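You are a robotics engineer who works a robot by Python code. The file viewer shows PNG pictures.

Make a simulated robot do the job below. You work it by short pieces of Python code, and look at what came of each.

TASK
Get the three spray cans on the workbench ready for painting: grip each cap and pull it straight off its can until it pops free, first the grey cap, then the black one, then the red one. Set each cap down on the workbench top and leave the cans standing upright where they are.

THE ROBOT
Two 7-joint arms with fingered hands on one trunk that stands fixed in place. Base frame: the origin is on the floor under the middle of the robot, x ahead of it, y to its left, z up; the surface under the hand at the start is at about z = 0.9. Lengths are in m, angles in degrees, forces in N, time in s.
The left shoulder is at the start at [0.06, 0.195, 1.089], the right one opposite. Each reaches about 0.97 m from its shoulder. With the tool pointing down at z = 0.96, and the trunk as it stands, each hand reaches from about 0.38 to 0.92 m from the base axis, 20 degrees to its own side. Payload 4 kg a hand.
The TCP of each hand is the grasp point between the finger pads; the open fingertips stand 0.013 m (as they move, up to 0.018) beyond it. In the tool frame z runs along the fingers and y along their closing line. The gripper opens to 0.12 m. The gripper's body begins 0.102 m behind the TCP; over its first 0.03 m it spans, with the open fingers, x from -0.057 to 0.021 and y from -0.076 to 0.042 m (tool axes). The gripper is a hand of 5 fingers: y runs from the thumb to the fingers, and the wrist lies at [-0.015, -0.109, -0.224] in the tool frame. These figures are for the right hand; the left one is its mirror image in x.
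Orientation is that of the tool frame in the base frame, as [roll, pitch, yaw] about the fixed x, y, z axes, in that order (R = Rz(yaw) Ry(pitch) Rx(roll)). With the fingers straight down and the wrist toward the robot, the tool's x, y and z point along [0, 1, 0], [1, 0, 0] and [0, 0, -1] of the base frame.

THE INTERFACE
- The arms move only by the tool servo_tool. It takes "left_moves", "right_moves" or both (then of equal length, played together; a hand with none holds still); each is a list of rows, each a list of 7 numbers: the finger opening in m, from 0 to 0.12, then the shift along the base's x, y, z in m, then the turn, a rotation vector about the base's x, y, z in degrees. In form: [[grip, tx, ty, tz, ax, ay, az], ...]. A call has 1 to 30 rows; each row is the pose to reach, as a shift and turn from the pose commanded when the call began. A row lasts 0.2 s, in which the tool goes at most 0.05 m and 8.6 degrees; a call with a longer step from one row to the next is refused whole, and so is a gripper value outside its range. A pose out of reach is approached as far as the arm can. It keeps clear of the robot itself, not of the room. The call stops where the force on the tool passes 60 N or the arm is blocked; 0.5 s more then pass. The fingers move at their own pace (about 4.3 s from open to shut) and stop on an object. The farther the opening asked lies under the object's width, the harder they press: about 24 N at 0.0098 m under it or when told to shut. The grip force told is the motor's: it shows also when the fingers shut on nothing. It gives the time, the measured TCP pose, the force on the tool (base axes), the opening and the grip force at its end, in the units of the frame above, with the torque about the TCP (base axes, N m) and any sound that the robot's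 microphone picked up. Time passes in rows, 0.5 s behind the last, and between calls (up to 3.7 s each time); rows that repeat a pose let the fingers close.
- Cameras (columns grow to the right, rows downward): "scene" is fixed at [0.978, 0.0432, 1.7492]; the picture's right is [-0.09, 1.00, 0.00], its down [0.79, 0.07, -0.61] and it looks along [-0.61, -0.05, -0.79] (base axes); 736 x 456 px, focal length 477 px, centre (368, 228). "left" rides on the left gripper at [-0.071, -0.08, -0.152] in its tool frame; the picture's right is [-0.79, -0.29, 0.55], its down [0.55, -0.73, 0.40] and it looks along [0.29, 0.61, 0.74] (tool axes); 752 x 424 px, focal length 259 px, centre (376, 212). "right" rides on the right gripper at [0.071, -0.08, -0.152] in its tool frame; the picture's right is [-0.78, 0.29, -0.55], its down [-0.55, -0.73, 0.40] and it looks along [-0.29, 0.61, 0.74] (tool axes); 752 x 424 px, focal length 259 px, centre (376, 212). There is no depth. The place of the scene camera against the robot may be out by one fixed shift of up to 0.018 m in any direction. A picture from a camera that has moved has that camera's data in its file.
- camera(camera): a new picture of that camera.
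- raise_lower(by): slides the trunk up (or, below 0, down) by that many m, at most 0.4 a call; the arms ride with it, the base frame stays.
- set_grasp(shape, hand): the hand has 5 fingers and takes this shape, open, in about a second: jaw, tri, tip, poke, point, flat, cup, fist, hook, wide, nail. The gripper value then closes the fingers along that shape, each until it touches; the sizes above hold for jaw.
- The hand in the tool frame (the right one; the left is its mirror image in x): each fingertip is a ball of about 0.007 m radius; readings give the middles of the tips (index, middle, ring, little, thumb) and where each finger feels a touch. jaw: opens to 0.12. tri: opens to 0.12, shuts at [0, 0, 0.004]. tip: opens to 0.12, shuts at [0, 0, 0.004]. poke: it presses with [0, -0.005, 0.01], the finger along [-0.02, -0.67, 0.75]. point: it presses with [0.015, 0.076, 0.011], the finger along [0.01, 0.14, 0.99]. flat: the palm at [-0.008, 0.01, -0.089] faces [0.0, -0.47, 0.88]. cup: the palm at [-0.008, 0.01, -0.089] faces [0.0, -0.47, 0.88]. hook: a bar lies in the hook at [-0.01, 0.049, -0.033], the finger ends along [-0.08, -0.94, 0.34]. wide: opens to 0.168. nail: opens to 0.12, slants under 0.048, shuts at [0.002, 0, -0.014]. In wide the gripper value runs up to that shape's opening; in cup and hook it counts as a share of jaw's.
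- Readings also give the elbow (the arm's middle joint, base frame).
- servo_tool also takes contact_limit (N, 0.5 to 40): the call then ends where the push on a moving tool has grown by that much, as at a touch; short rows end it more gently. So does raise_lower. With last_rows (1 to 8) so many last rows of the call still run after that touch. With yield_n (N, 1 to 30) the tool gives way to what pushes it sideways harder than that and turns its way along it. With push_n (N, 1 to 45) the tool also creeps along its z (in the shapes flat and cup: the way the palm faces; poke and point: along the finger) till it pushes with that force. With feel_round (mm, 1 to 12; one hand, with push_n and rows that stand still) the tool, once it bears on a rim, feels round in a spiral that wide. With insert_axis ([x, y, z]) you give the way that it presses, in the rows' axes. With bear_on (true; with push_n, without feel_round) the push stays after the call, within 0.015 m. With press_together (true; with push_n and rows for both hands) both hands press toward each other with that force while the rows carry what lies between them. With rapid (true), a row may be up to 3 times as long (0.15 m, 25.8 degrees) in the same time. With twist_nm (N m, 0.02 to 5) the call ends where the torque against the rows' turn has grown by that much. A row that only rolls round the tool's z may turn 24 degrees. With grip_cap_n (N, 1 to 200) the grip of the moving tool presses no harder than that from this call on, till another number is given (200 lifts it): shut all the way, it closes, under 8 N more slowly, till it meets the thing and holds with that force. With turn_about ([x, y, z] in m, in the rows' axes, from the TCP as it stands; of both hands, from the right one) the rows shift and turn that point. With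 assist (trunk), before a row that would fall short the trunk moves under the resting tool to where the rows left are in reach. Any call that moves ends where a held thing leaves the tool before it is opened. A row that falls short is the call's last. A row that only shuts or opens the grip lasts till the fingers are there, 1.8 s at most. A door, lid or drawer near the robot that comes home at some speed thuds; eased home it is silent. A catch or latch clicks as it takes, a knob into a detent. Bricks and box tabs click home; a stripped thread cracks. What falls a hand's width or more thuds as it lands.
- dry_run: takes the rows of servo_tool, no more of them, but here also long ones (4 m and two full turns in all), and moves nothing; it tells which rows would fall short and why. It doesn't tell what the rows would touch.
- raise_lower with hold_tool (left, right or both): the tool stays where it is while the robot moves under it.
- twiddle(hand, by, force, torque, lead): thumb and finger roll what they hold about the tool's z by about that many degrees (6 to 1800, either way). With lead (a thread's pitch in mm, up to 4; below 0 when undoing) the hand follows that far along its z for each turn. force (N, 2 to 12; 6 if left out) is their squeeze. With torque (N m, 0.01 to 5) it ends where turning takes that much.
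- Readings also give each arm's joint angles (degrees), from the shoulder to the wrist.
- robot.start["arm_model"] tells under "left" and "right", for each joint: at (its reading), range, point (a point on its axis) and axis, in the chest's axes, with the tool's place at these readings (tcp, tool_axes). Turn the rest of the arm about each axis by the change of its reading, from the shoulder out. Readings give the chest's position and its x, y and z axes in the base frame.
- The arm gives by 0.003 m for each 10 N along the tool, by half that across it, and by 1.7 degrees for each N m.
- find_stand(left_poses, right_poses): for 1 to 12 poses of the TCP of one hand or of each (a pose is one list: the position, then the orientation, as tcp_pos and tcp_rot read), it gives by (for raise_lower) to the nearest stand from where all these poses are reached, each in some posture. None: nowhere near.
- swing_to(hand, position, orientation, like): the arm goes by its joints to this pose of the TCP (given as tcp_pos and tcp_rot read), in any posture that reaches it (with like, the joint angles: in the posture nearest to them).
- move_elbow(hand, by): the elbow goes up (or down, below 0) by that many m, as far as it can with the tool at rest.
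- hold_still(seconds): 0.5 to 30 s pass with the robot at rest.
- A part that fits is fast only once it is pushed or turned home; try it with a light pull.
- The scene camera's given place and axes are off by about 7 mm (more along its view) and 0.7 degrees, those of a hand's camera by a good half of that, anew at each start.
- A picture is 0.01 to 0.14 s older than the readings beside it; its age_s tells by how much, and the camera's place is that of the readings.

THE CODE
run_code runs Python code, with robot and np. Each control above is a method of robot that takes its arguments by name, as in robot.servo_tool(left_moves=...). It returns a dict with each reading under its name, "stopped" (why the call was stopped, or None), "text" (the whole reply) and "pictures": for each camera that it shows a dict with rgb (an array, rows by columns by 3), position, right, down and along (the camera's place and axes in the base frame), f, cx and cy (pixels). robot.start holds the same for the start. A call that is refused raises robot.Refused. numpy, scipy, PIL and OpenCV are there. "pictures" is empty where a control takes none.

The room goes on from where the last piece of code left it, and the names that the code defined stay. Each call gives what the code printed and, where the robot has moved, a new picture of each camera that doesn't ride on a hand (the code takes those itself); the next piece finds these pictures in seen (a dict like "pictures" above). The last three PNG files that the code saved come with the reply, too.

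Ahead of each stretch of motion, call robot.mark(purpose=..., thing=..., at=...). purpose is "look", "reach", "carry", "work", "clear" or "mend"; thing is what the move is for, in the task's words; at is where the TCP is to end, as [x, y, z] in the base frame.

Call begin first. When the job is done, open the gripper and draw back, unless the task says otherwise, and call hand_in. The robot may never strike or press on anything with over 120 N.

Request:
begin()

```text
The code runs in /workdir/runs/start0.
clock: 0.0
left_tcp_pos: [0.5713, 0.2349, 1.2615]
left_tcp_rot: [-180.0, 0.0, 90.0]
left_contact_force: [-0.6, -0.2, 0.7]
left_ft_torque: [-0.01, 0.01, 0.02]
left_grip_width: 0.1198
left_gripper_force: 0.0
left_shape: jaw
left_fingertips: [[-0.0067, 0.0677, 0.0051], [0.0111, 0.067, 0.0049], [0.028, 0.0681, 0.0004], [0.0434, 0.0687, -0.0177], [0.0, -0.0671, 0.0022]]
left_joint angles: [-11.8, 1.3, 7.8, 94.0, -33.4, 57.1, 24.3]
left_elbow: [0.1046, 0.2988, 1.4256]
right_tcp_pos: [0.5518, -0.2343, 1.2763]
right_tcp_rot: [-179.9, -0.1, 90.0]
right_contact_force: [-0.4, -0.3, 1.1]
right_ft_torque: [-0.02, -0.01, 0.01]
right_grip_width: 0.1199
right_gripper_force: 0.1
right_shape: jaw
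right_fingertips: [[0.0057, 0.0658, 0.0048], [-0.0112, 0.0668, 0.0053], [-0.0278, 0.0679, -0.0006], [-0.043, 0.0692, -0.0171], [-0.0006, -0.0674, 0.0026]]
right_joint angles: [-16.0, -1.2, 5.1, 94.6, -33.1, 59.6, 24.6]
right_elbow: [0.0864, -0.3035, 1.4254]
trunk travel left (down, up): [-0.511, 0.079]
chest position: [0.0018, -0.0006, 1.0897]
chest axes: [[1.0, 0.0004, -0.0013], [-0.0004, 1.0, 0.0], [0.0013, 0.0, 1.0]]
at 0 s; pictures: scene
```

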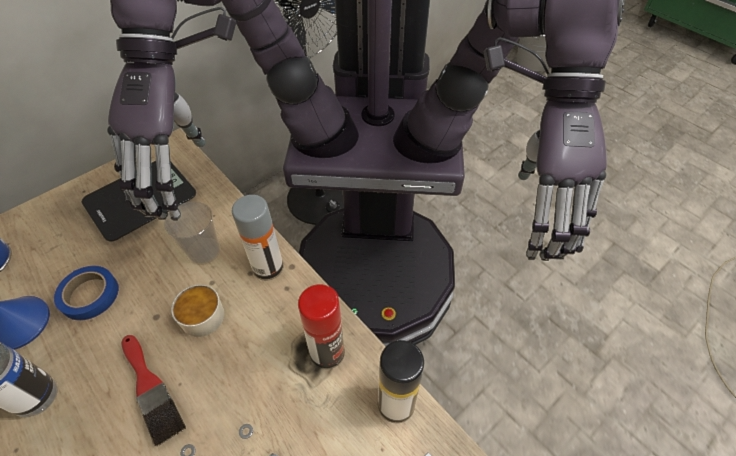

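```python
from PIL import Image
import json
print(robot.start.keys())
print(robot.start['arm_model'])
P={}
for c in ['scene','left','right']:
    r=robot.camera(camera=c)
    p=r['pictures'][c]; P[c]=p
    print(c,{k:v for k,v in p.items() if k!='rgb'})
    im=Image.fromarray(p['rgb']); im=im.resize((im.width*2,im.height*2),Image.LANCZOS); im.save(f'{c}0.png')
print(r['text'])
```

```text
dict_keys(['stopped', 'text', 'clock', 'left_tcp_pos', 'left_tcp_rot', 'left_contact_force', 'left_ft_torque', 'left_grip_width', 'left_gripper_force', 'left_shape', 'left_fingertips', 'left_joint angles', 'left_elbow', 'right_tcp_pos', 'right_tcp_rot', 'right_contact_force', 'right_ft_torque', 'right_grip_width', 'right_gripper_force', 'right_shape', 'right_fingertips', 'right_joint angles', 'right_elbow', 'trunk travel left (down, up)', 'chest position', 'chest axes', 'pictures', 'arm_model'])
{'left': {'at': [-11.77, 1.35, 7.78, 93.98, -33.36, 57.11, 24.25], 'range': [[-129.0, 129.0], [-84.0, 118.0], [-147.0, 147.0], [2.0, 147.0], [-164.0, 164.0], [-115.0, 115.0], [-172.0, 172.0]], 'point': [[0.0588, 0.1377, -0.1558], [0.0586, 0.1946, 0.0004], [0.0609, 0.2304, 0.0998], [0.1017, 0.3017, 0.3354], [0.2112, 0.2745, 0.3742], [0.4581, 0.2507, 0.3971], [0.5003, 0.2507, 0.3413]], 'axis': [[-0.0012, 0.3429, 0.9394], [0.2044, 0.9196, -0.3354], [-0.0218, -0.3383, -0.9408], [0.3351, 0.8841, -0.3257], [-0.9382, 0.345, -0.0286], [0.3277, 0.9117, 0.2477], [-0.6031, 0.0001, 0.7977]], 'slides': [False, False, False, False, False, False, False], 'tcp': [0.5671, 0.2357, 0.1736], 'tool_axes': [[0.0001, 1.0, -0.0001], [1.0, -0.0001, 0.0016], [0.0016, -0.0001, -1.0]]}, 'right': {'at': [-16.03, -1.23, 5.09, 94.62, -33.11, 59.57, 24.55], 'range': [[-129.0, 129.0], [-84.0, 118.0], [-147.0, 147.0], [2.0, 147.0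], [-164.0, 164.0], [-115.0, 115.0], [-172.0, 172.0]], 'point': [[0.0588, -0.1376, -0.1558], [0.0586, -0.1946, 0.0004], [0.0563, -0.2315, 0.0994], [0.086, -0.3049, 0.336], [0.1934, -0.2764, 0.3794], [0.4388, -0.2493, 0.4122], [0.4811, -0.2493, 0.3564]], 'axis': [[0.0012, 0.3429, -0.9394], [-0.2766, 0.9028, 0.3292], [-0.0219, -0.3484, 0.9371], [-0.3608, 0.8769, 0.3176], [0.9311, 0.3582, 0.0689], [-0.3314, 0.9096, -0.2506], [0.603, -0.0001, -0.7977]], 'slides': [False, False, False, False, False, False, False], 'tcp': [0.5478, -0.2343, 0.1887], 'tool_axes': [[0.0001, 1.0, 0.0], [1.0, -0.0001, 0.0015], [0.0015, 0.0, -1.0]]}}
scene {'position': array([0.978 , 0.0432, 1.7492]), 'right': array([-0.0893,  0.996 ,  0.    ]), 'down': array([ 0.7896,  0.0708, -0.6095]), 'along': array([-0.6071, -0.0544, -0.7927]), 'f': 476.7, 'cx': 368.0, 'cy': 228.0, 'age_s': 0.089}
left {'position': array([0.4915, 0.1654, 1.4138]), 'right': array([-0.2919, -0.7848, -0.5467]), 'down': array([-0.7352,  0.5497, -0.3965]), 'along': array([ 0.6117,  0.2862, -0.7375]), 'f': 258.9, 'cx': 376.0, 'cy': 212.0, 'age_s': 0.089}
right {'position': array([ 0.472 , -0.1636,  1.4284]), 'right': array([ 0.291 , -0.7845,  0.5477]), 'down': array([-0.7356, -0.5495, -0.3962]), 'along': array([ 0.6117, -0.2876, -0.7369]), 'f': 258.9, 'cx': 376.0, 'cy': 212.0, 'age_s': 0.096}
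taken
at 0 s; pictures: scene0.png, left0.png, right0.png
```

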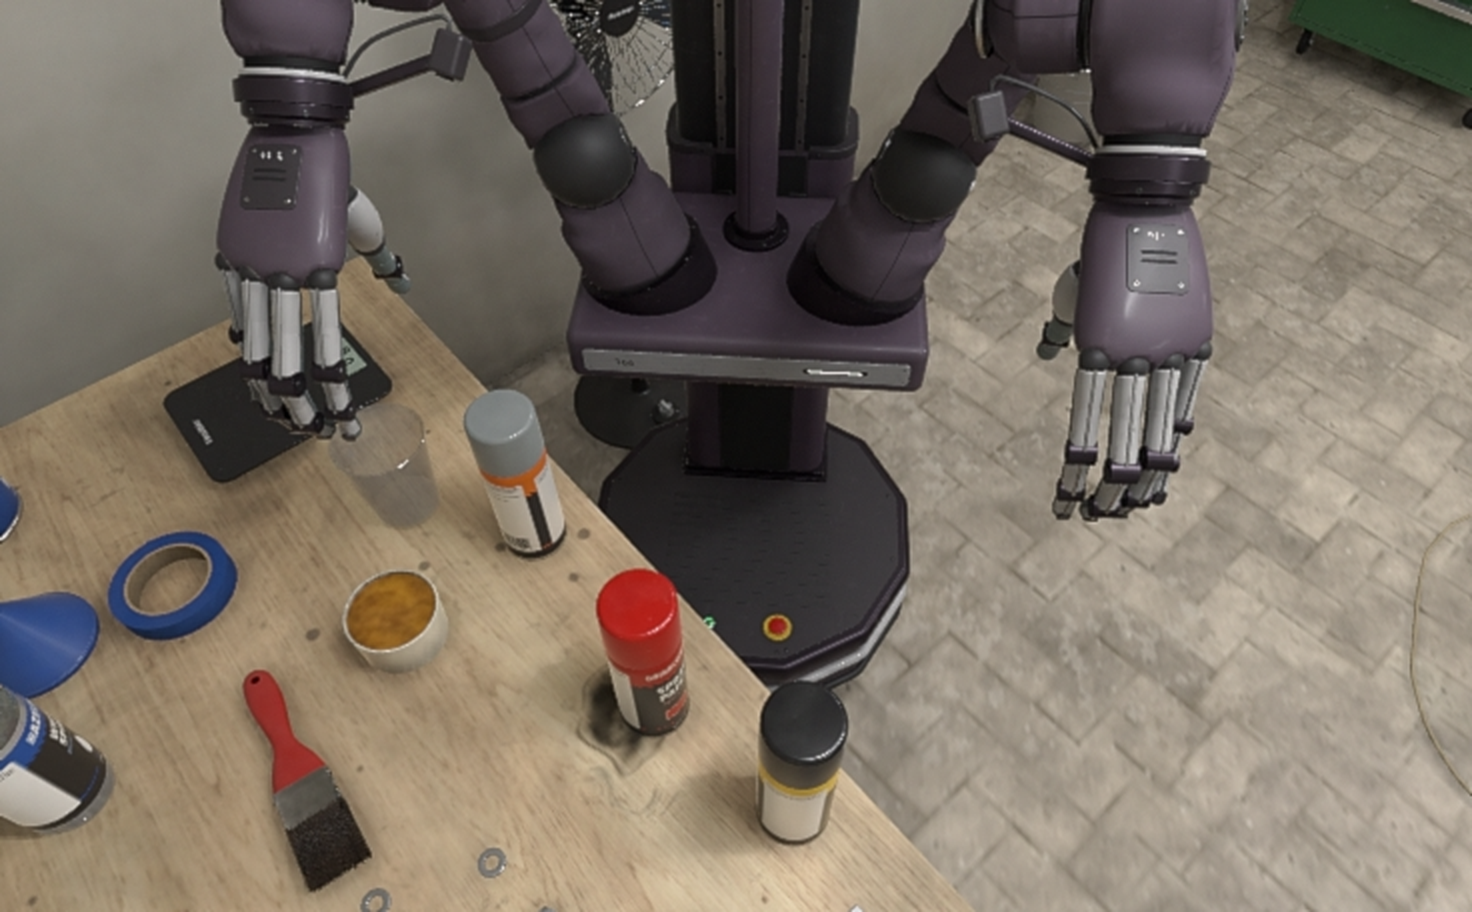

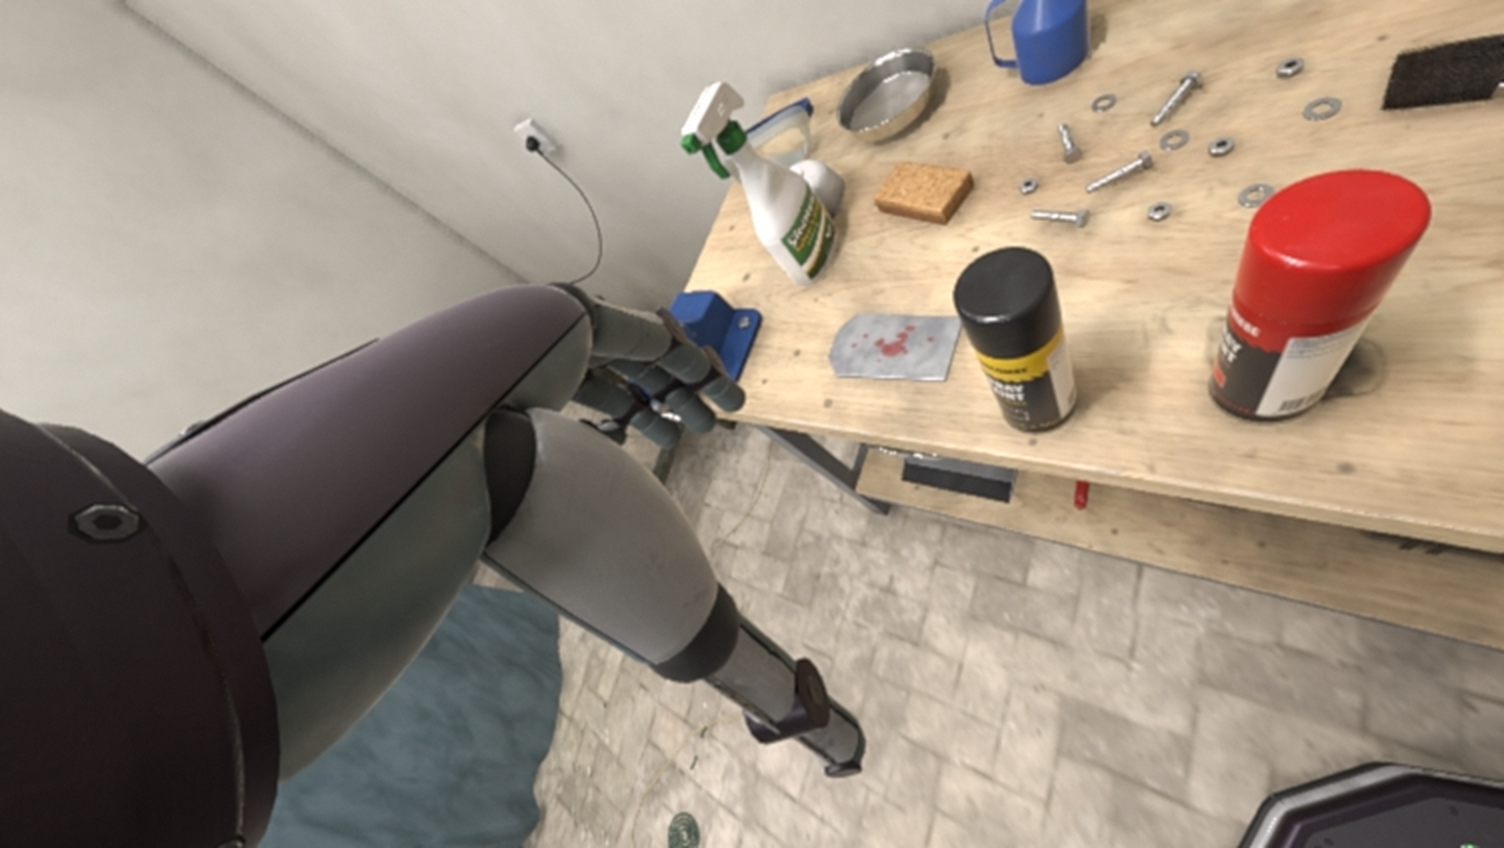

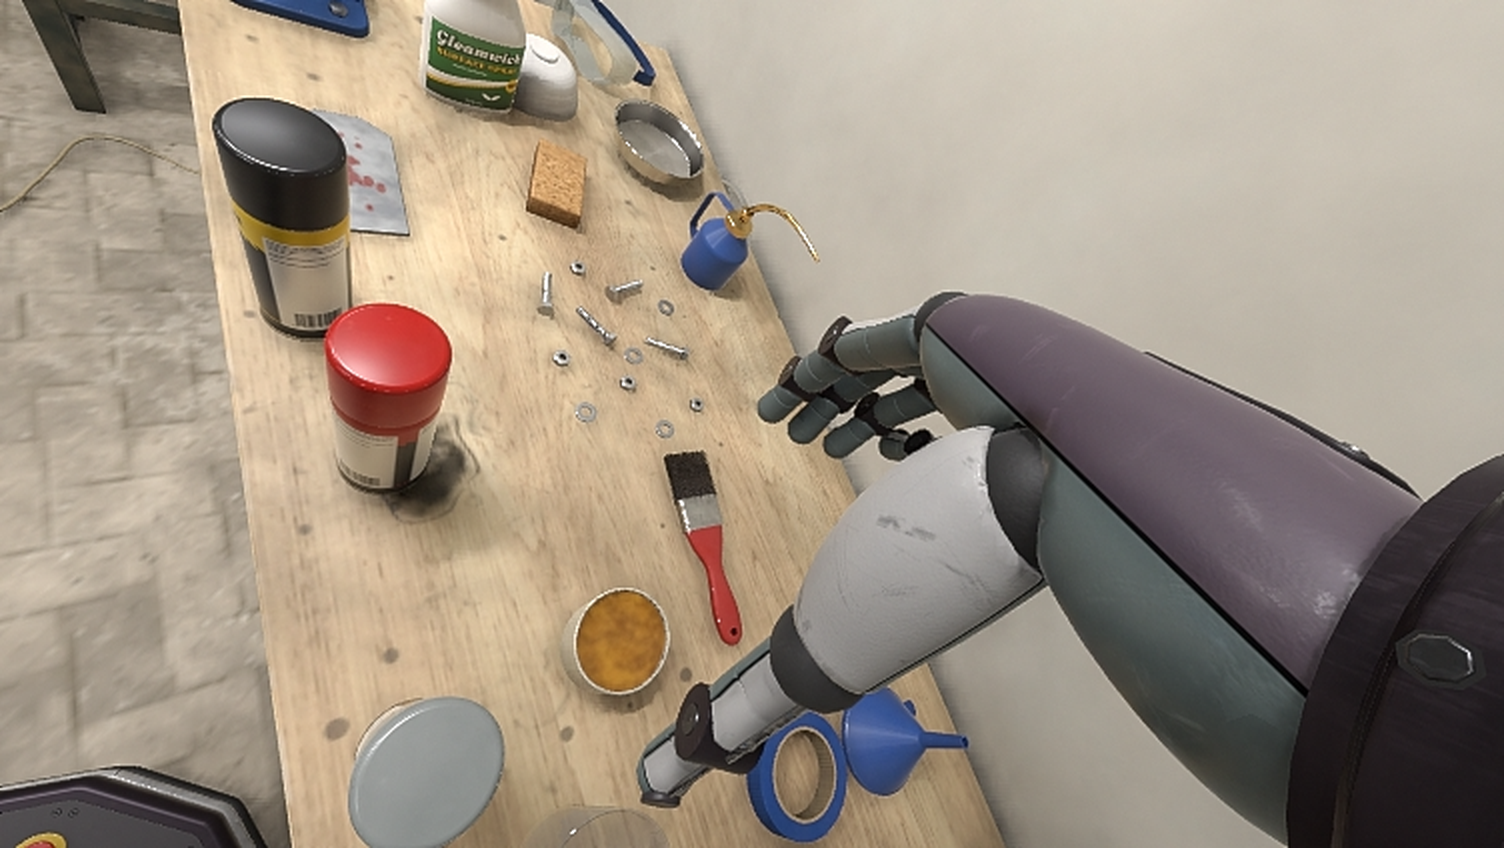

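```python
def ray(p,u,v):
    d=p['along']+p['right']*(u-p['cx'])/p['f']+p['down']*(v-p['cy'])/p['f']
    return np.array(p['position']),d/np.linalg.norm(d)
def proj(p,X):
    d=np.asarray(X)-p['position']
    z=d@p['along']
    return np.stack([p['cx']+p['f']*(d@p['right'])/z,p['cy']+p['f']*(d@p['down'])/z],-1)
def tri(obs):
    A=np.zeros((3,3));b=np.zeros(3)
    rs=[ray(*o) for o in obs]
    for o,d in rs:
        M=np.eye(3)-np.outer(d,d);A+=M;b+=M@o
    X=np.linalg.solve(A,b)
    return X.round(4),[round(float(np.linalg.norm(np.cross(X-o,d))),4) for o,d in rs]
def onz(p,u,v,z):
    o,d=ray(p,u,v); return (o+d*(z-o[2])/d[2]).round(4)
S,L,R_=P['scene'],P['left'],P['right']
print('grey',tri([(S,500/2,418/2),(R_,427/2,775/2)]))
print('red',tri([(S,638/2,604/2),(R_,388/2,347/2),(L,1338/2,217/2)]))
print('black',tri([(S,804/2,722/2),(R_,280/2,135/2),(L,1004/2,285/2)]))
print('washer',tri([(S,491/2,862/2),(R_,586/2,411/2),(L,1256/2,195/2)]))
print('washer2',tri([(S,375/2,902/2),(R_,665/2,428/2),(L,1322/2,108/2)]))
print('brush hole',tri([(S,256/2,679/2),(R_,734/2,632/2)]))
print('knot',tri([(S,583/2,534/2),(R_,336/2,729/2)]))
print('knot2',tri([(S,574/2,577/2),(R_,390/2,655/2)]))
print('knot3',tri([(S,312/2,634/2),(R_,686/2,675/2)]))
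print('cup',tri([(S,391/2,610/2),(R_,622/2,641/2)]))
def crop(p,box,s,name):
    im=Image.fromarray(p['rgb']).crop(box); im=im.resize((im.width*s,im.height*s),Image.BICUBIC); im.save(name)
crop(S,(150,170,470,450),4,'a.png')
crop(R_,(90,30,290,260),5,'b.png')
crop(L,(460,70,730,230),5,'c.png')
```

```text
grey (array([ 0.4566, -0.2087,  1.1008]), [0.0046, 0.0046])
red (array([ 0.6355, -0.0565,  1.1008]), [0.0077, 0.0039, 0.0094])
black (array([0.7173, 0.074 , 1.1034]), [0.007, 0.0027, 0.0087])
washer (array([ 0.7849, -0.1743,  0.9098]), [0.0072, 0.0044, 0.0106])
washer2 (array([ 0.8238, -0.2615,  0.9099]), [0.0067, 0.0044, 0.0102])
brush hole (array([ 0.643 , -0.4337,  0.9185]), [0.0018, 0.0018])
knot (array([ 0.4533, -0.16  ,  0.9146]), [0.0036, 0.0036])
knot2 (array([ 0.5049, -0.1601,  0.9141]), [0.003, 0.003])
knot3 (array([ 0.5869, -0.4048,  0.9045]), [0.0028, 0.0028])
cup (array([ 0.5782, -0.3138,  0.9527]), [0.0033, 0.0033])
at 0 s; pictures: a.png, b.png, c.png
```

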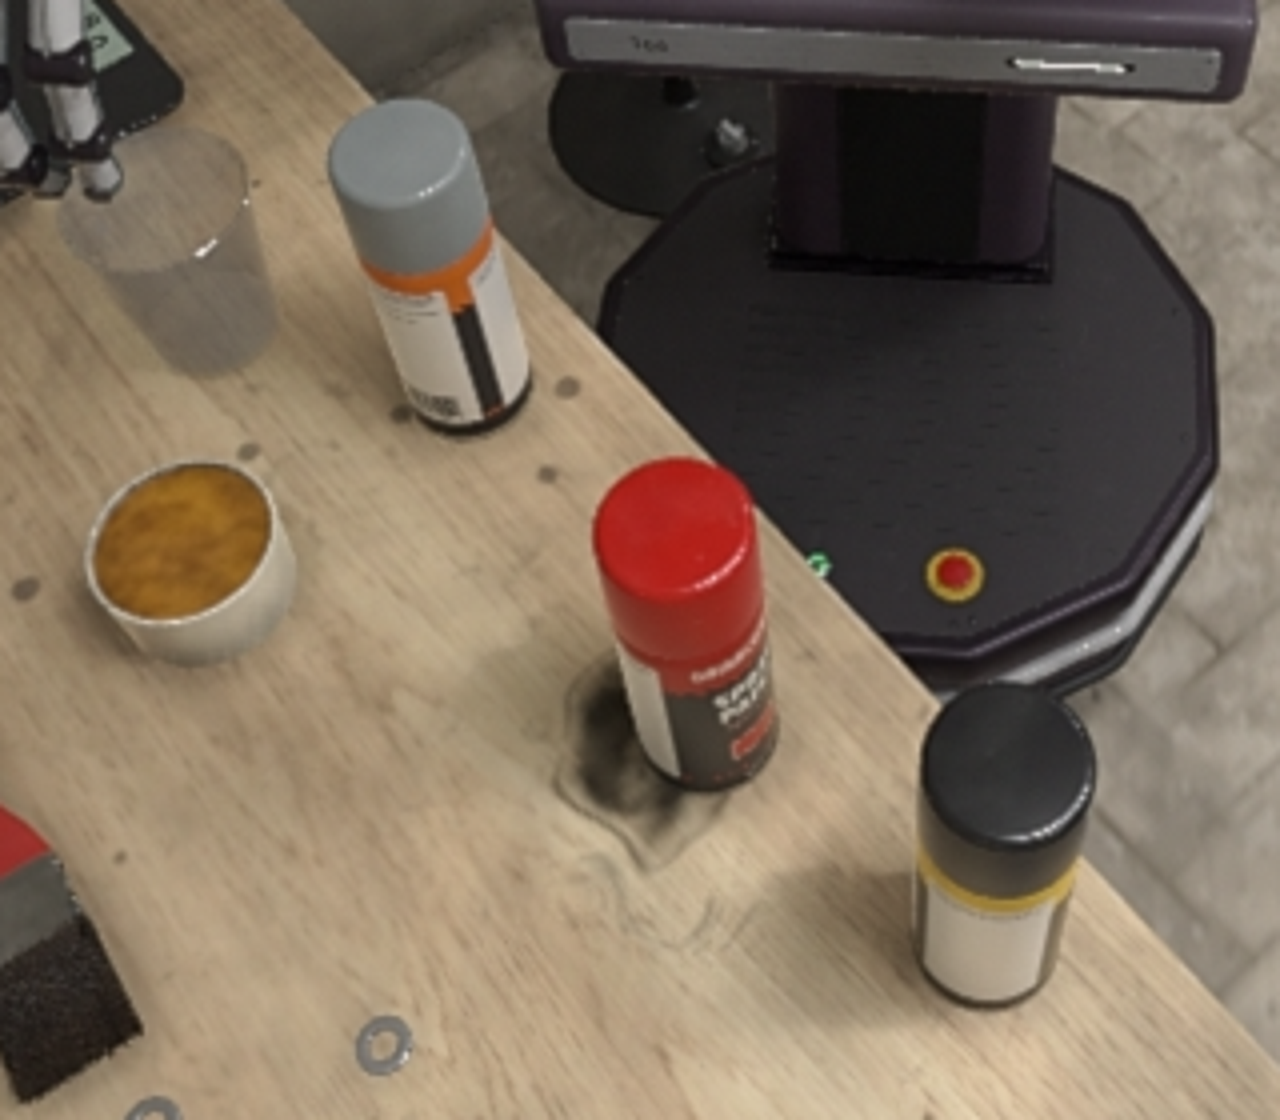

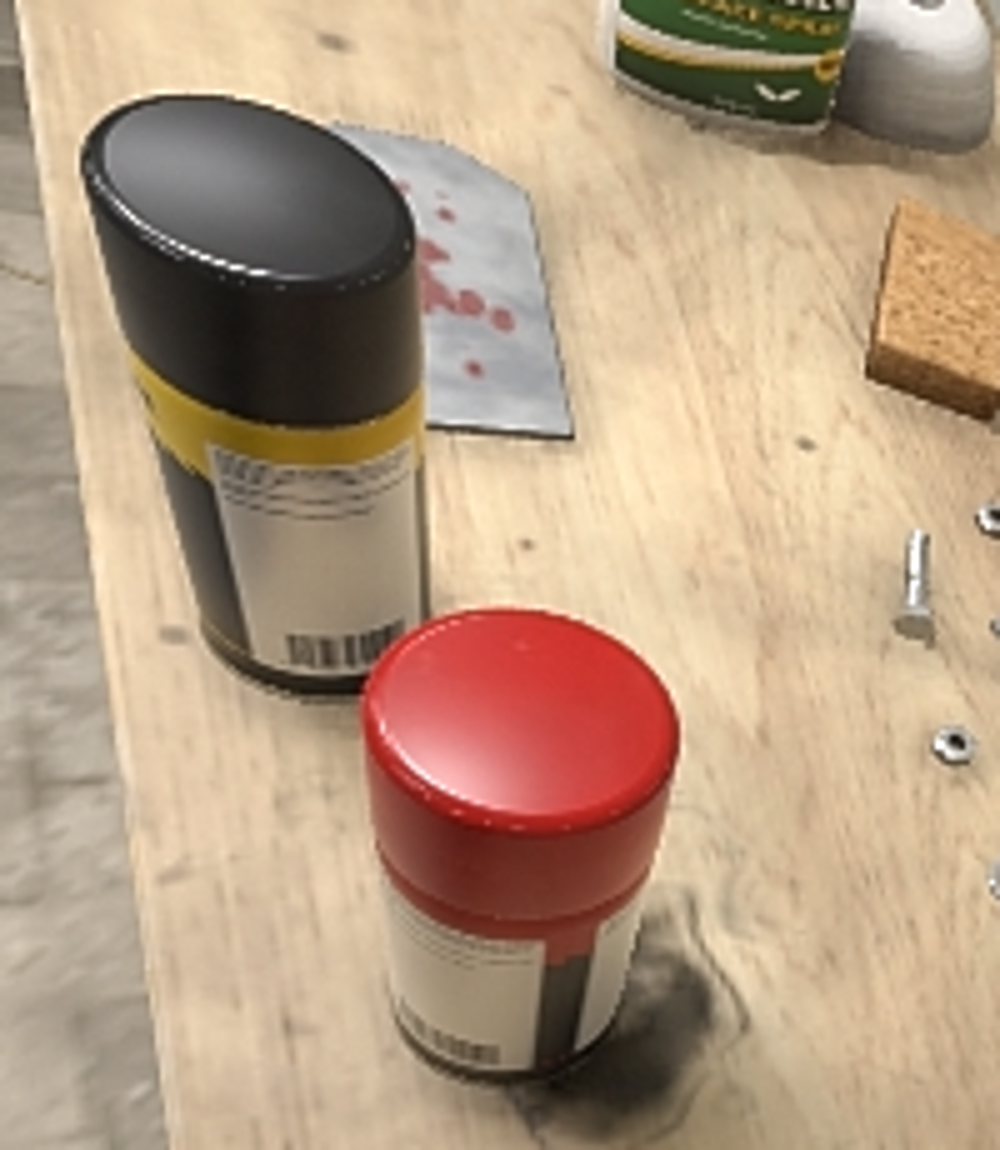

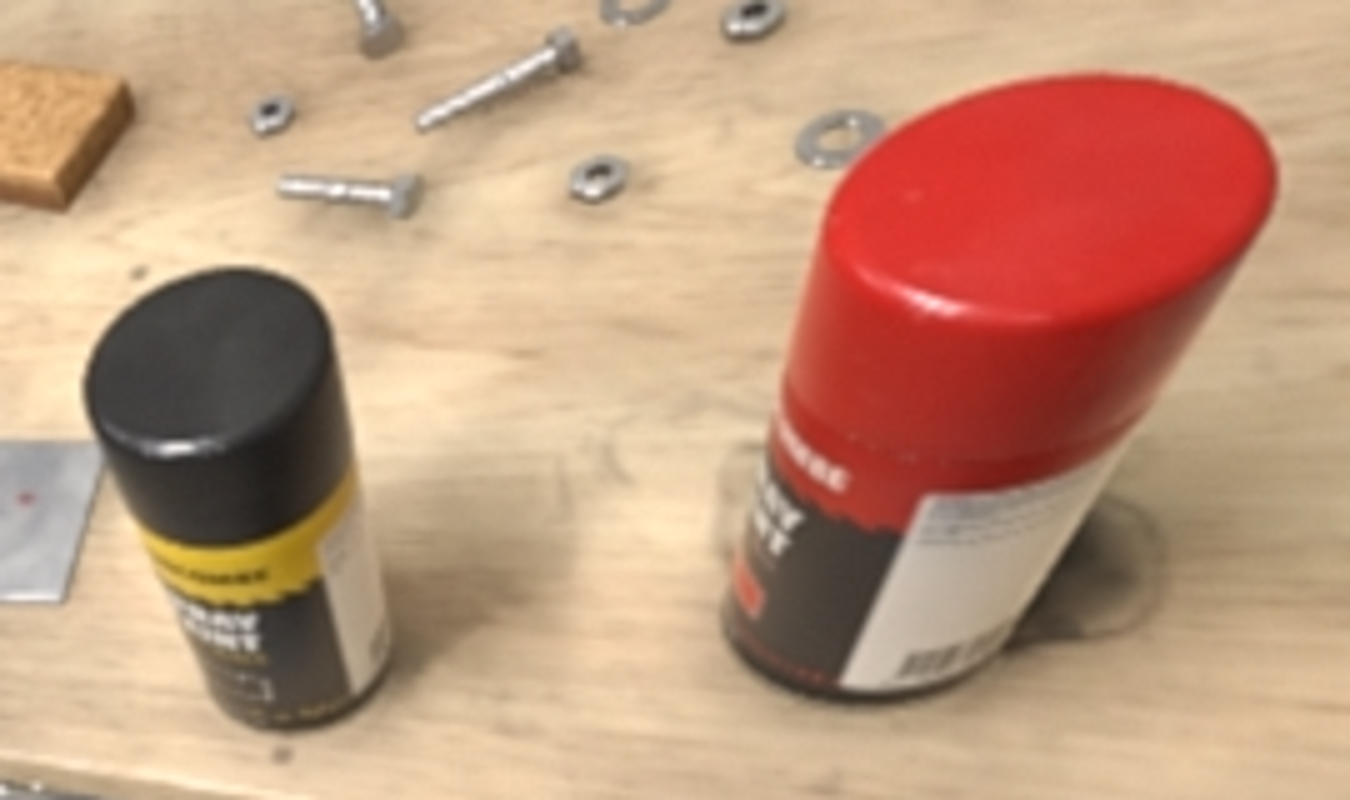

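```python
from scipy.spatial.transform import Rotation as Rot
from scipy.optimize import least_squares
from PIL import ImageDraw
def Rm(rpy): return Rot.from_euler('xyz',rpy,degrees=True).as_matrix()
st=robot.start
def tips(r,h): return np.array(r[h+'_tcp_pos'])+np.array(r[h+'_fingertips'])@Rm(r[h+'_tcp_rot']).T
def draw(p,pts=[],lines=[],box=None,s=3,name='a.png'):
    im=Image.fromarray(p['rgb'])
    if box is None: box=(0,0,im.width,im.height)
    im=im.crop(box); im=im.resize((im.width*s,im.height*s),Image.BICUBIC)
    d=ImageDraw.Draw(im)
    f=lambda X:(proj(p,np.array(X))-np.array(box[:2]))*s
    for X in pts:
        u,v=f(X); d.ellipse([u-3,v-3,u+3,v+3],outline=(0,255,0))
    for l in lines:
        d.line([tuple(q) for q in f(l)],fill=(0,255,255),width=1)
    if name: im.save(name)
    return im
a=draw(S,tips(st,'right'),box=(100,100,230,240),s=6,name=None)
b=draw(S,tips(st,'left'),box=(500,140,630,280),s=6,name=None)
def side(ims,name):
    W=sum(i.width for i in ims);H=max(i.height for i in ims)
    o=Image.new('RGB',(W,H));x=0
    for i in ims:o.paste(i,(x,0));x+=i.width
    o.save(name)
side([a,b],'a.png')
a=draw(L,tips(st,'left'),box=(270,130,460,410),s=4,name=None)
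b=draw(R_,tips(st,'right'),box=(300,140,490,420),s=4,name=None)
side([a,b],'b.png')
a=draw(L,box=(490,20,752,130),s=5,name=None)
b=draw(R_,box=(250,110,390,250),s=5,name=None)
side([a,b],'c.png')
```

```text
at 0 s; pictures: a.png, b.png
```

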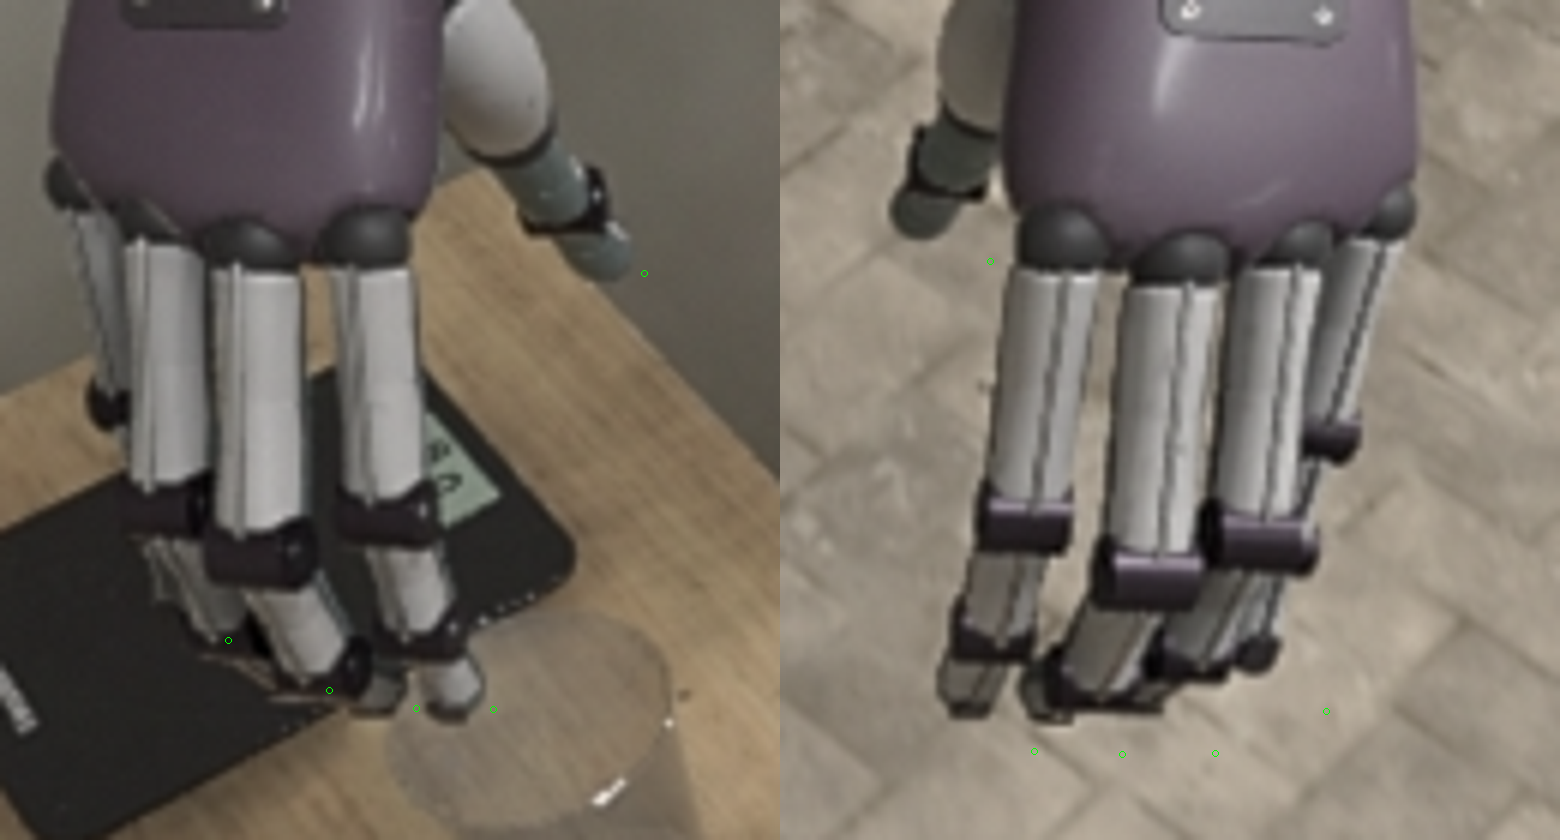

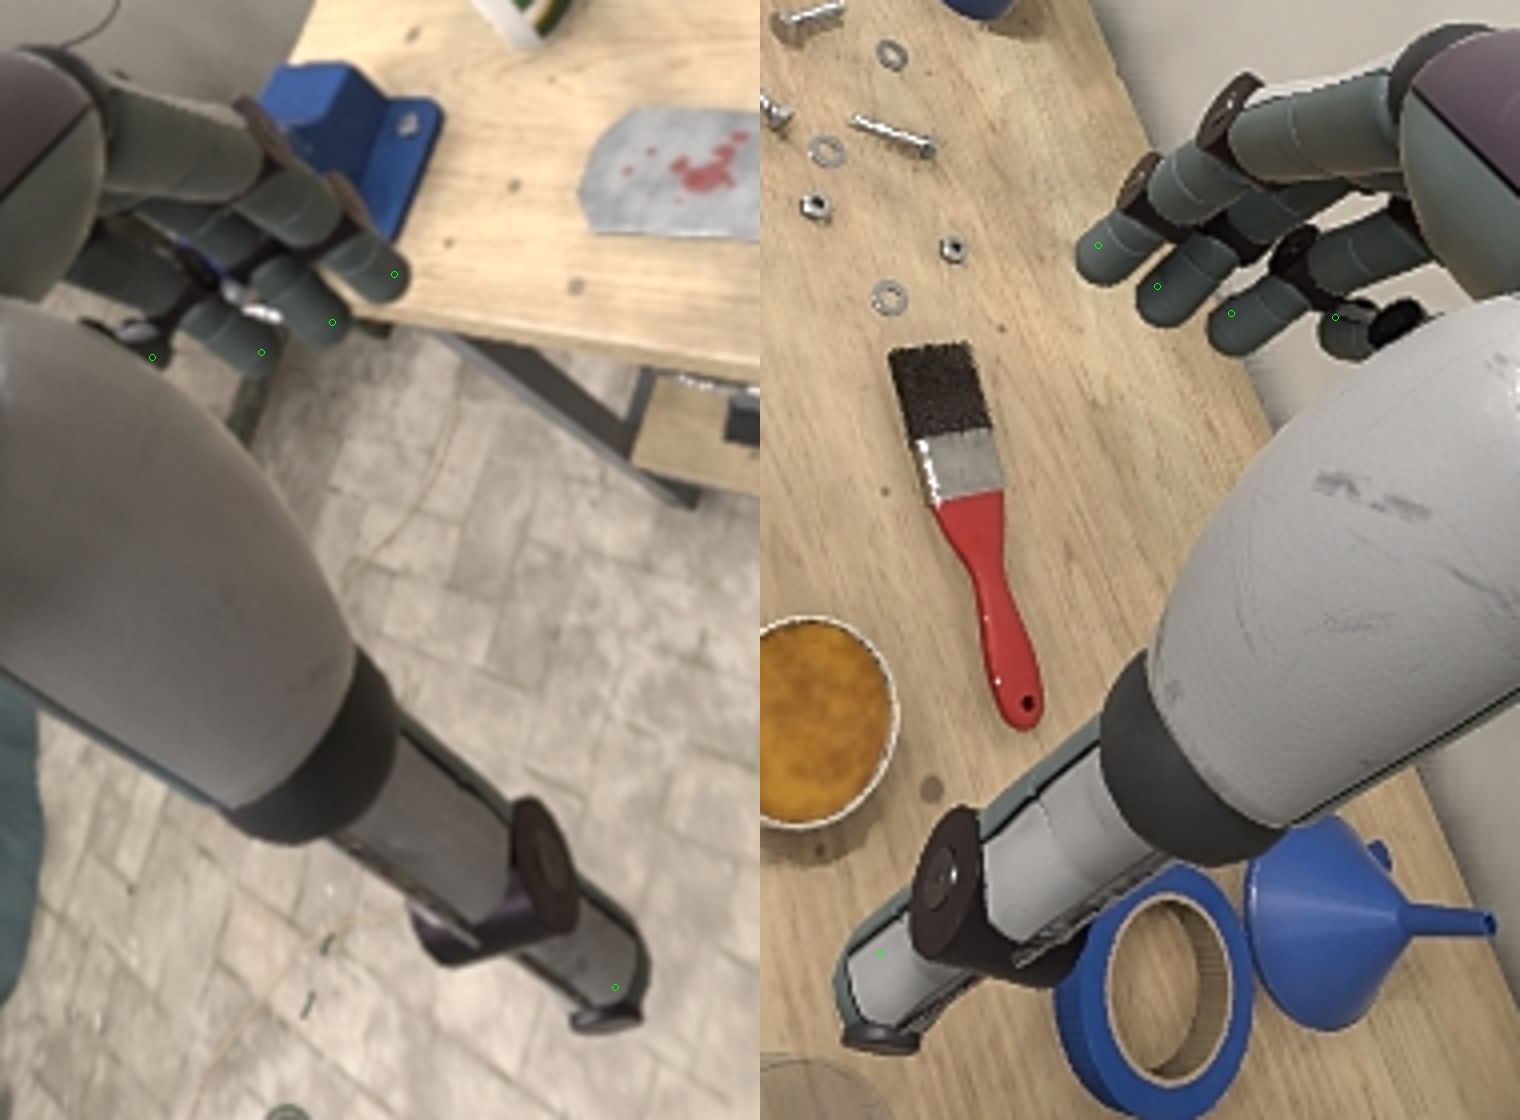

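```python
draw(L,box=(490,10,752,130),s=5,name='a.png')
draw(R_,box=(250,110,390,270),s=6,name='b.png')
draw(R_,box=(130,290,350,424),s=6,name='c.png')
```

```text
at 0 s; pictures: a.png, b.png, c.png
```

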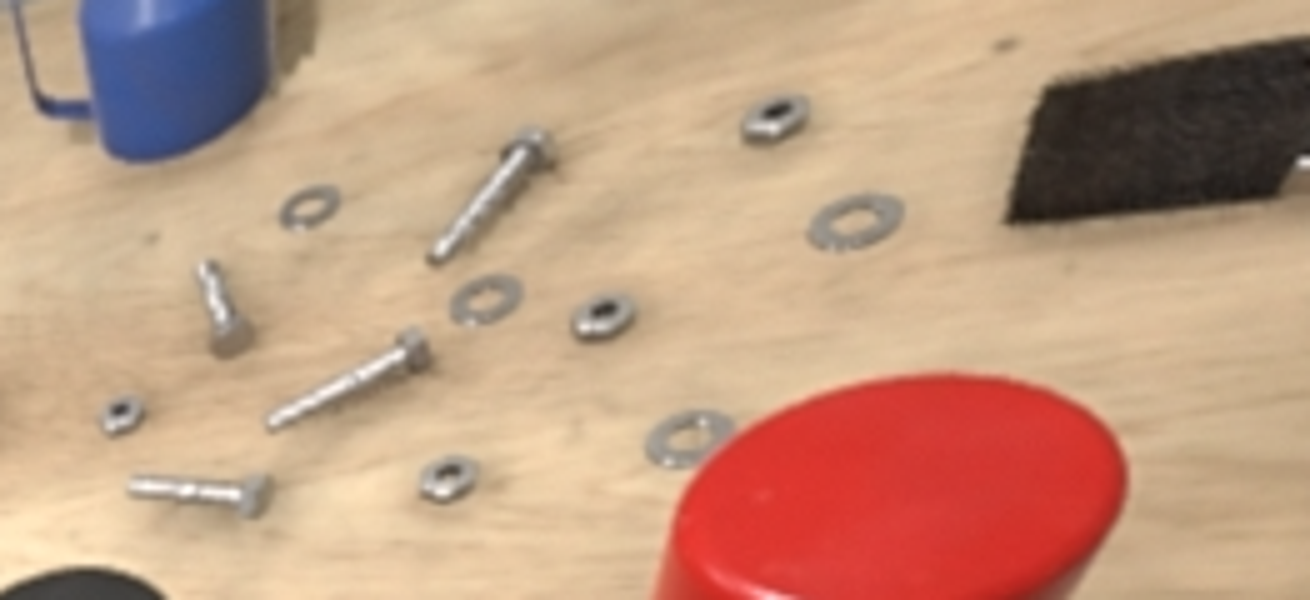

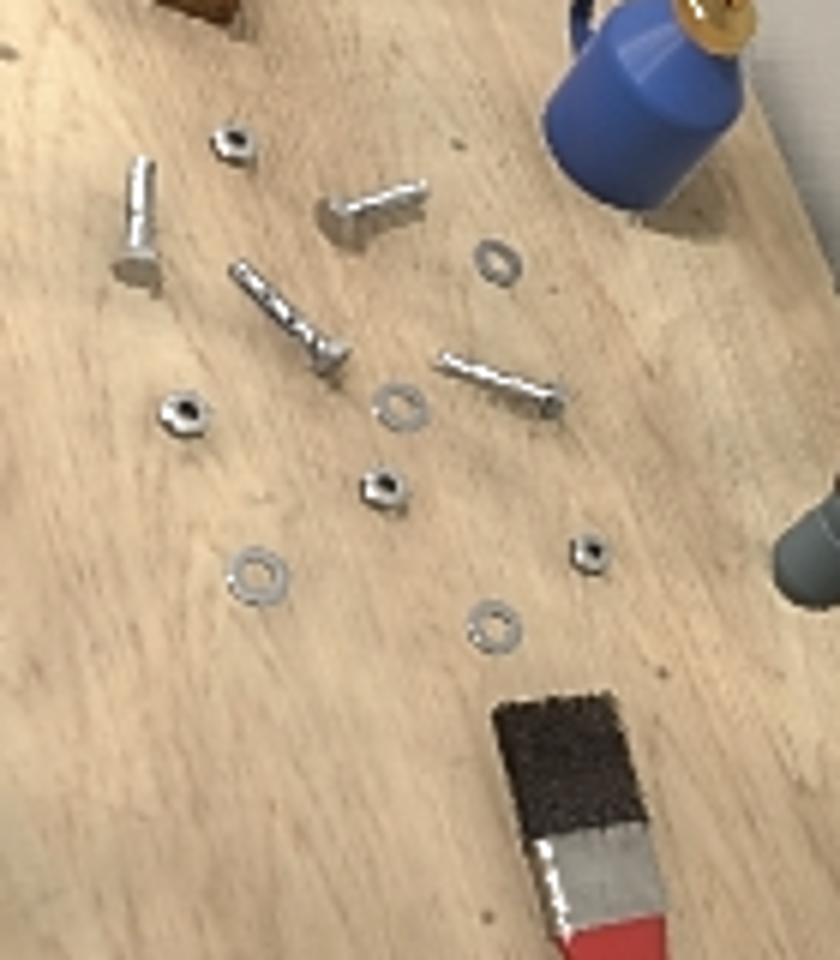

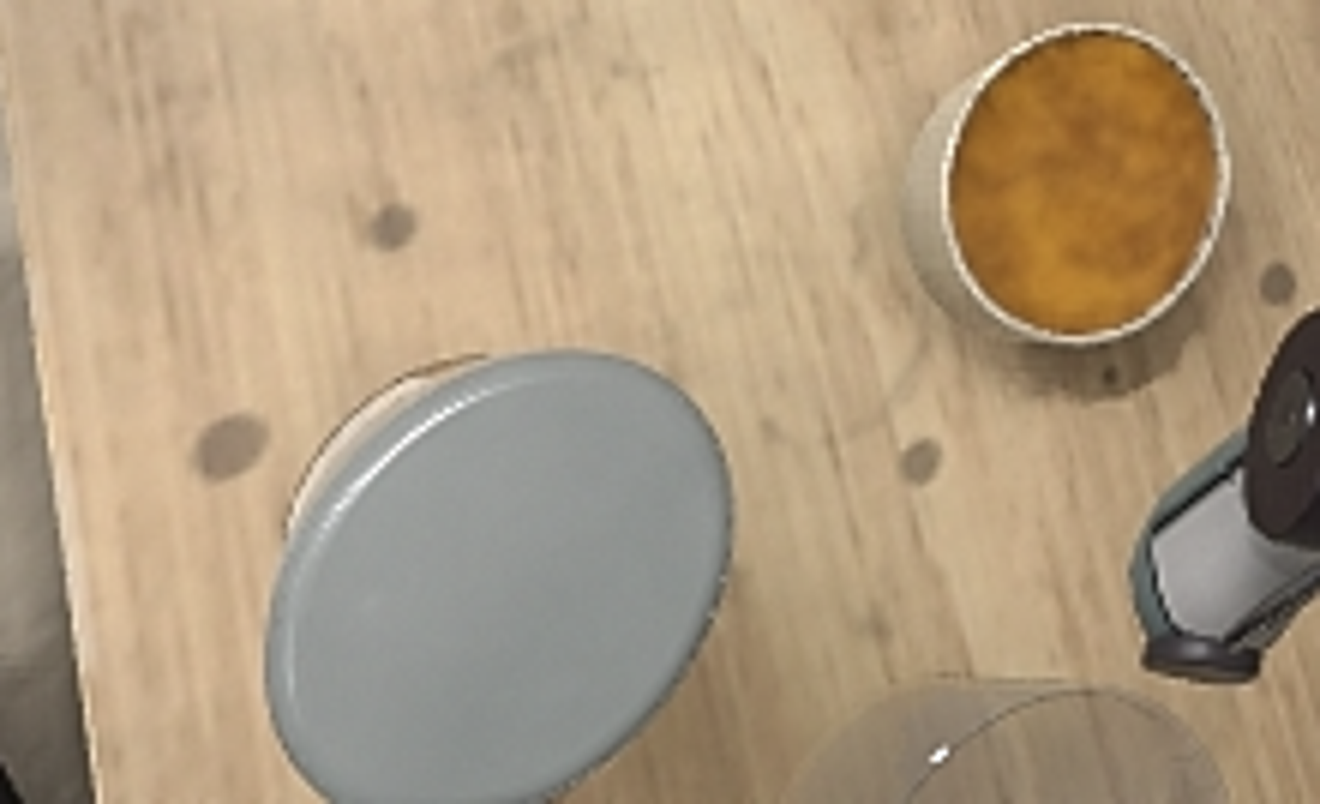

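```python
def cv(o,s,l): return [(o[0]+a/s,o[1]+b/s) for a,b in l]
sc=lambda l:cv((150,170),4,l); r1=lambda l:cv((90,30),5,l); r2=lambda l:cv((130,290),6,l); l1=lambda l:cv((460,70),5,l)
l2=lambda l:cv((490,10),5,l); r3=lambda l:cv((250,110),6,l)
C=[]
def add(cam,can,kind,pts):
    for q in pts:C.append((cam,can,kind,q))
add('S',0,'top',sc([(330,160),(345,125),(375,104),(410,99),(445,108),(468,133)]))
add('S',0,'cap',sc([(365,263),(385,275),(410,277),(440,270),(470,250),(490,220)]))
add('S',0,'bot',sc([(420,420),(440,432),(465,435),(495,428),(520,408),(532,380)]))
add('S',0,'side',sc([(348,225),(385,335),(510,290),(480,175)]))
add('S',2,'top',sc([(594,530),(605,492),(635,466),(675,457),(715,463),(745,490)]))
add('S',2,'cap',sc([(625,645),(650,660),(690,664),(730,648),(758,615)]))
add('S',2,'bot',sc([(665,775),(700,790),(740,785),(770,757)]))
add('S',2,'side',sc([(603,590),(630,700),(770,640)]))
add('S',1,'top',sc([(922,760),(940,715),(975,688),(1015,683),(1055,695),(1085,730),(1096,770)]))
add('S',1,'cap',sc([(925,855),(950,884),(995,901),(1040,893),(1072,865)]))
add('S',1,'bot',sc([(920,965),(945,995),(985,1007),(1025,997),(1052,968)]))
add('S',1,'side',sc([(917,850),(1075,890)]))
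add('R',1,'top',r1([(81,160),(105,115),(150,98),(200,94),(270,103),(340,133),(390,175),(414,220)]))
add('R',1,'cap',r1([(135,355),(180,390),(240,417),(310,430),(370,422),(415,395)]))
add('R',1,'bot',r1([(210,645),(250,680),(300,695),(350,697)]))
add('R',1,'side',r1([(105,270),(165,490),(420,330),(428,560)]))
add('R',2,'top',r1([(362,710),(385,655),(440,620),(510,607),(580,617),(645,660),(680,730)]))
add('R',2,'cap',r1([(385,865),(430,902),(510,922),(580,915),(635,880)]))
add('R',2,'bot',r1([(400,1035),(440,1070),(500,1084),(560,1075),(610,1040)]))
add('R',2,'side',r1([(372,810),(385,950),(662,830),(635,960)]))
add('R',0,'top',r2([(265,670),(500,355),(570,348),(650,370),(710,430),(733,510),(720,595),(670,690),(600,770),(300,775)]))
add('L',1,'top',l1([(85,390),(105,335),(160,287),(235,266),(295,283),(328,325)]))
add('L',1,'cap',l1([(145,527),(180,545),(230,548),(290,530),(335,497),(355,465)]))
add('L',1,'bot',l1([(220,705),(255,726),(300,730),(350,713),(388,672)]))
add('L',1,'side',l1([(115,475),(180,620),(345,410),(378,560)]))
add('L',2,'top',l1([(828,215),(870,150),(950,100),(1040,77),(1120,73),(1200,87),(1260,125),(1278,180)]))
add('L',2,'cap',l1([(790,385),(830,425),(900,453),(980,461),(1060,450),(1120,425)]))
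add('L',2,'bot',l1([(725,640),(760,682),(830,703),(900,700),(970,678)]))
add('L',2,'side',l1([(805,300),(745,530),(1215,310),(1080,530)]))
# bench points (height above bench, obs)
T=[(0.001,{'S':sc([(384,1045)])[0],'R':r3([(258,576)])[0],'L':l2([(690,438)])[0]}),
(0.001,{'S':(187.8,451),'R':r3([(495,627)])[0],'L':l2([(856,222)])[0]}),
(0.001,{'R':r3([(401,406)])[0],'L':l2([(486,299)])[0]}),
(0.001,{'R':r3([(498,262)])[0],'L':l2([(310,207)])[0]}),
(0,{'R':r3([(459,145)])[0],'L':l2([(152,238)])[0]}),
(0,{'R':r3([(662,672)])[0],'L':l2([(1005,44)])[0]}),
(0,{'R':r3([(488,916)])[0],'S':sc([(121,857)])[0]}),
(0,{'R':r2([(231,447)])[0],'S':sc([(567,386)])[0]}),
(0,{'R':r2([(393,227)])[0],'S':sc([(547,474)])[0]}),
(0,{'R':r2([(921,460)])[0],'S':sc([(249,451)])[0]}),
(0,{'R':r2([(1277,283)])[0],'S':sc([(25,589)])[0]}),
(0,{'R':r1([(175,634)])[0],'L':(1346/2,467/2)}),
(0,{'R':r1([(527,544)])[0],'L':l1([(139,272)])[0]}),
(0.001,{'R':r1([(573,437)])[0],'L':(962/2,317/2)}),
]
F=[('S',tips(st,'right')[4],(200,141.7)),('S',tips(st,'right')[0],(175.2,214.7)),('S',tips(st,'right')[1],(162.5,214.3)),
('S',tips(st,'left')[4],(523.5,175)),('S',tips(st,'left')[0],(531.7,254.3)),('S',tips(st,'left')[1],(545.3,255))]
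for i,q in zip([0,1,2],cv((270,130),4,[(384,277),(324,320),(253,351)])):F.append(('L',tips(st,'left')[i],q))
for i,q in zip([0,1,2],cv((300,140),4,[(342,260),(402,301),(473,331)])):F.append(('R',tips(st,'right')[i],q))
def corr(p,x):
    B=np.array([p['right'],p['down'],p['along']]).T
    B2=B@Rot.from_rotvec(x[3:6]).as_matrix()
    q=dict(p);q['position']=p['position']+B@x[:3];q['right'],q['down'],q['along']=B2.T
    return q
base={'S':S,'L':L,'R':R_}
def unpack(x):
    cams={k:corr(base[k],x[6*i:6*i+6]) for i,k in enumerate('SLR')}
    return cams,x[18:24].reshape(3,2),x[24],x[25],x[26],x[27]
def res(x,T,verbose=False):
    cams,cans,zb,zc,zt,rad=unpack(x)
    out=list(x[:3]/0.012)+list(x[3:6]/0.008)+list(x[6:9]/0.003)+list(x[9:12]/0.005)+list(x[12:15]/0.003)+list(x[15:18]/0.005)
    for cam,can,kind,q in C:
        o,d=ray(cams[cam],*q)
        if kind=='side':
            n=np.array([d[1],-d[0]]);n/=np.linalg.norm(n);e=abs(n@(cans[can]-o[:2]))-rad
        else:
            z={'top':zt-0.001,'cap':zc,'bot':zb+0.001}[kind]
            X=o+d*(z-o[2])/d[2];e=np.linalg.norm(X[:2]-cans[can])-(rad-(0.001 if kind!='cap' else 0))
        out.append(e/0.001)
    for h,ob in T:
        Xs=[]
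        for k,q in ob.items():
            o,d=ray(cams[k],*q);Xs.append((o+d*(zb+h-o[2])/d[2])[:2])
        Xs=np.array(Xs);e=(Xs-Xs.mean(0)).ravel()/0.0007;out+=list(e)
        if verbose:print(Xs.mean(0).round(3),e.round(1))
    for k,X,q in F:
        e=(proj(cams[k],X)-q)/1.0;out+=list(e)
        if verbose:print(k,e.round(1))
    return np.array(out)
x0=np.r_[np.zeros(18),.4566,-.2087,.7173,.074,.6355,-.0565,.9,1.05,1.1,.033]
s=least_squares(res,x0,args=(T,),loss='cauchy',x_scale=0.01,f_scale=2)
res(s.x,T,True)
print(s.x.round(4))
```

```text
[ 0.789 -0.174] [ 0.3  0.  -0.2 -0.2 -0.1  0.2]
[ 0.827 -0.262] [-0.9 -0.7  0.8  0.2  0.2  0.5]
[ 0.895 -0.184] [ 0.1  0.1 -0.1 -0.1]
[ 0.997 -0.185] [ 0.2 -0.1 -0.2  0.1]
[ 1.046 -0.141] [ 0.2 -0.  -0.2  0. ]
[ 0.856 -0.336] [-0.3  0.4  0.3 -0.4]
[ 0.719 -0.31 ] [-0.1 -0.2  0.1  0.2]
[ 0.458 -0.153] [ 0.2 -0.3 -0.2  0.3]
[ 0.511 -0.154] [-0.4 -0.3  0.4  0.3]
[ 0.509 -0.31 ] [ 0.1 -0.3 -0.1  0.3]
[ 0.593 -0.397] [-0.4  0.6  0.4 -0.6]
[0.63  0.028] [  93.2  105.6  -93.2 -105.6]
[0.866 0.036] [-92.7  28.1  92.7 -28.1]
[0.859 0.077] [-1.4  0.   1.4 -0. ]
S [-0.1  0.4]
S [ 0.7 -0.5]
S [0.6 0. ]
S [ 0.9 -0.1]
S [0.1 0.4]
S [ 1.  -0.1]
L [ 0.4 -0.6]
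L [0.1 0.2]
L [ 0.4 -0.1]
R [0.1 0.5]
R [-0.   0.3]
R [ 0.9 -0.6]
[ 6.5000e-03  5.4000e-03 -8.0000e-03 -6.3000e-03  6.4000e-03  1.6000e-02
  7.0000e-04 -7.0000e-04 -4.1000e-03 -4.3000e-03  6.3000e-03  1.1000e-03
 -1.7000e-03 -2.3000e-03  1.6000e-03  6.0000e-03  3.2000e-03  6.3000e-03
  4.6150e-01 -2.0260e-01  7.2530e-01  7.7200e-02  6.3960e-01 -5.4700e-02
  9.0480e-01  1.0482e+00  1.0990e+00  3.2300e-02]
at 0 s; pictures: none, as the robot has not moved
```

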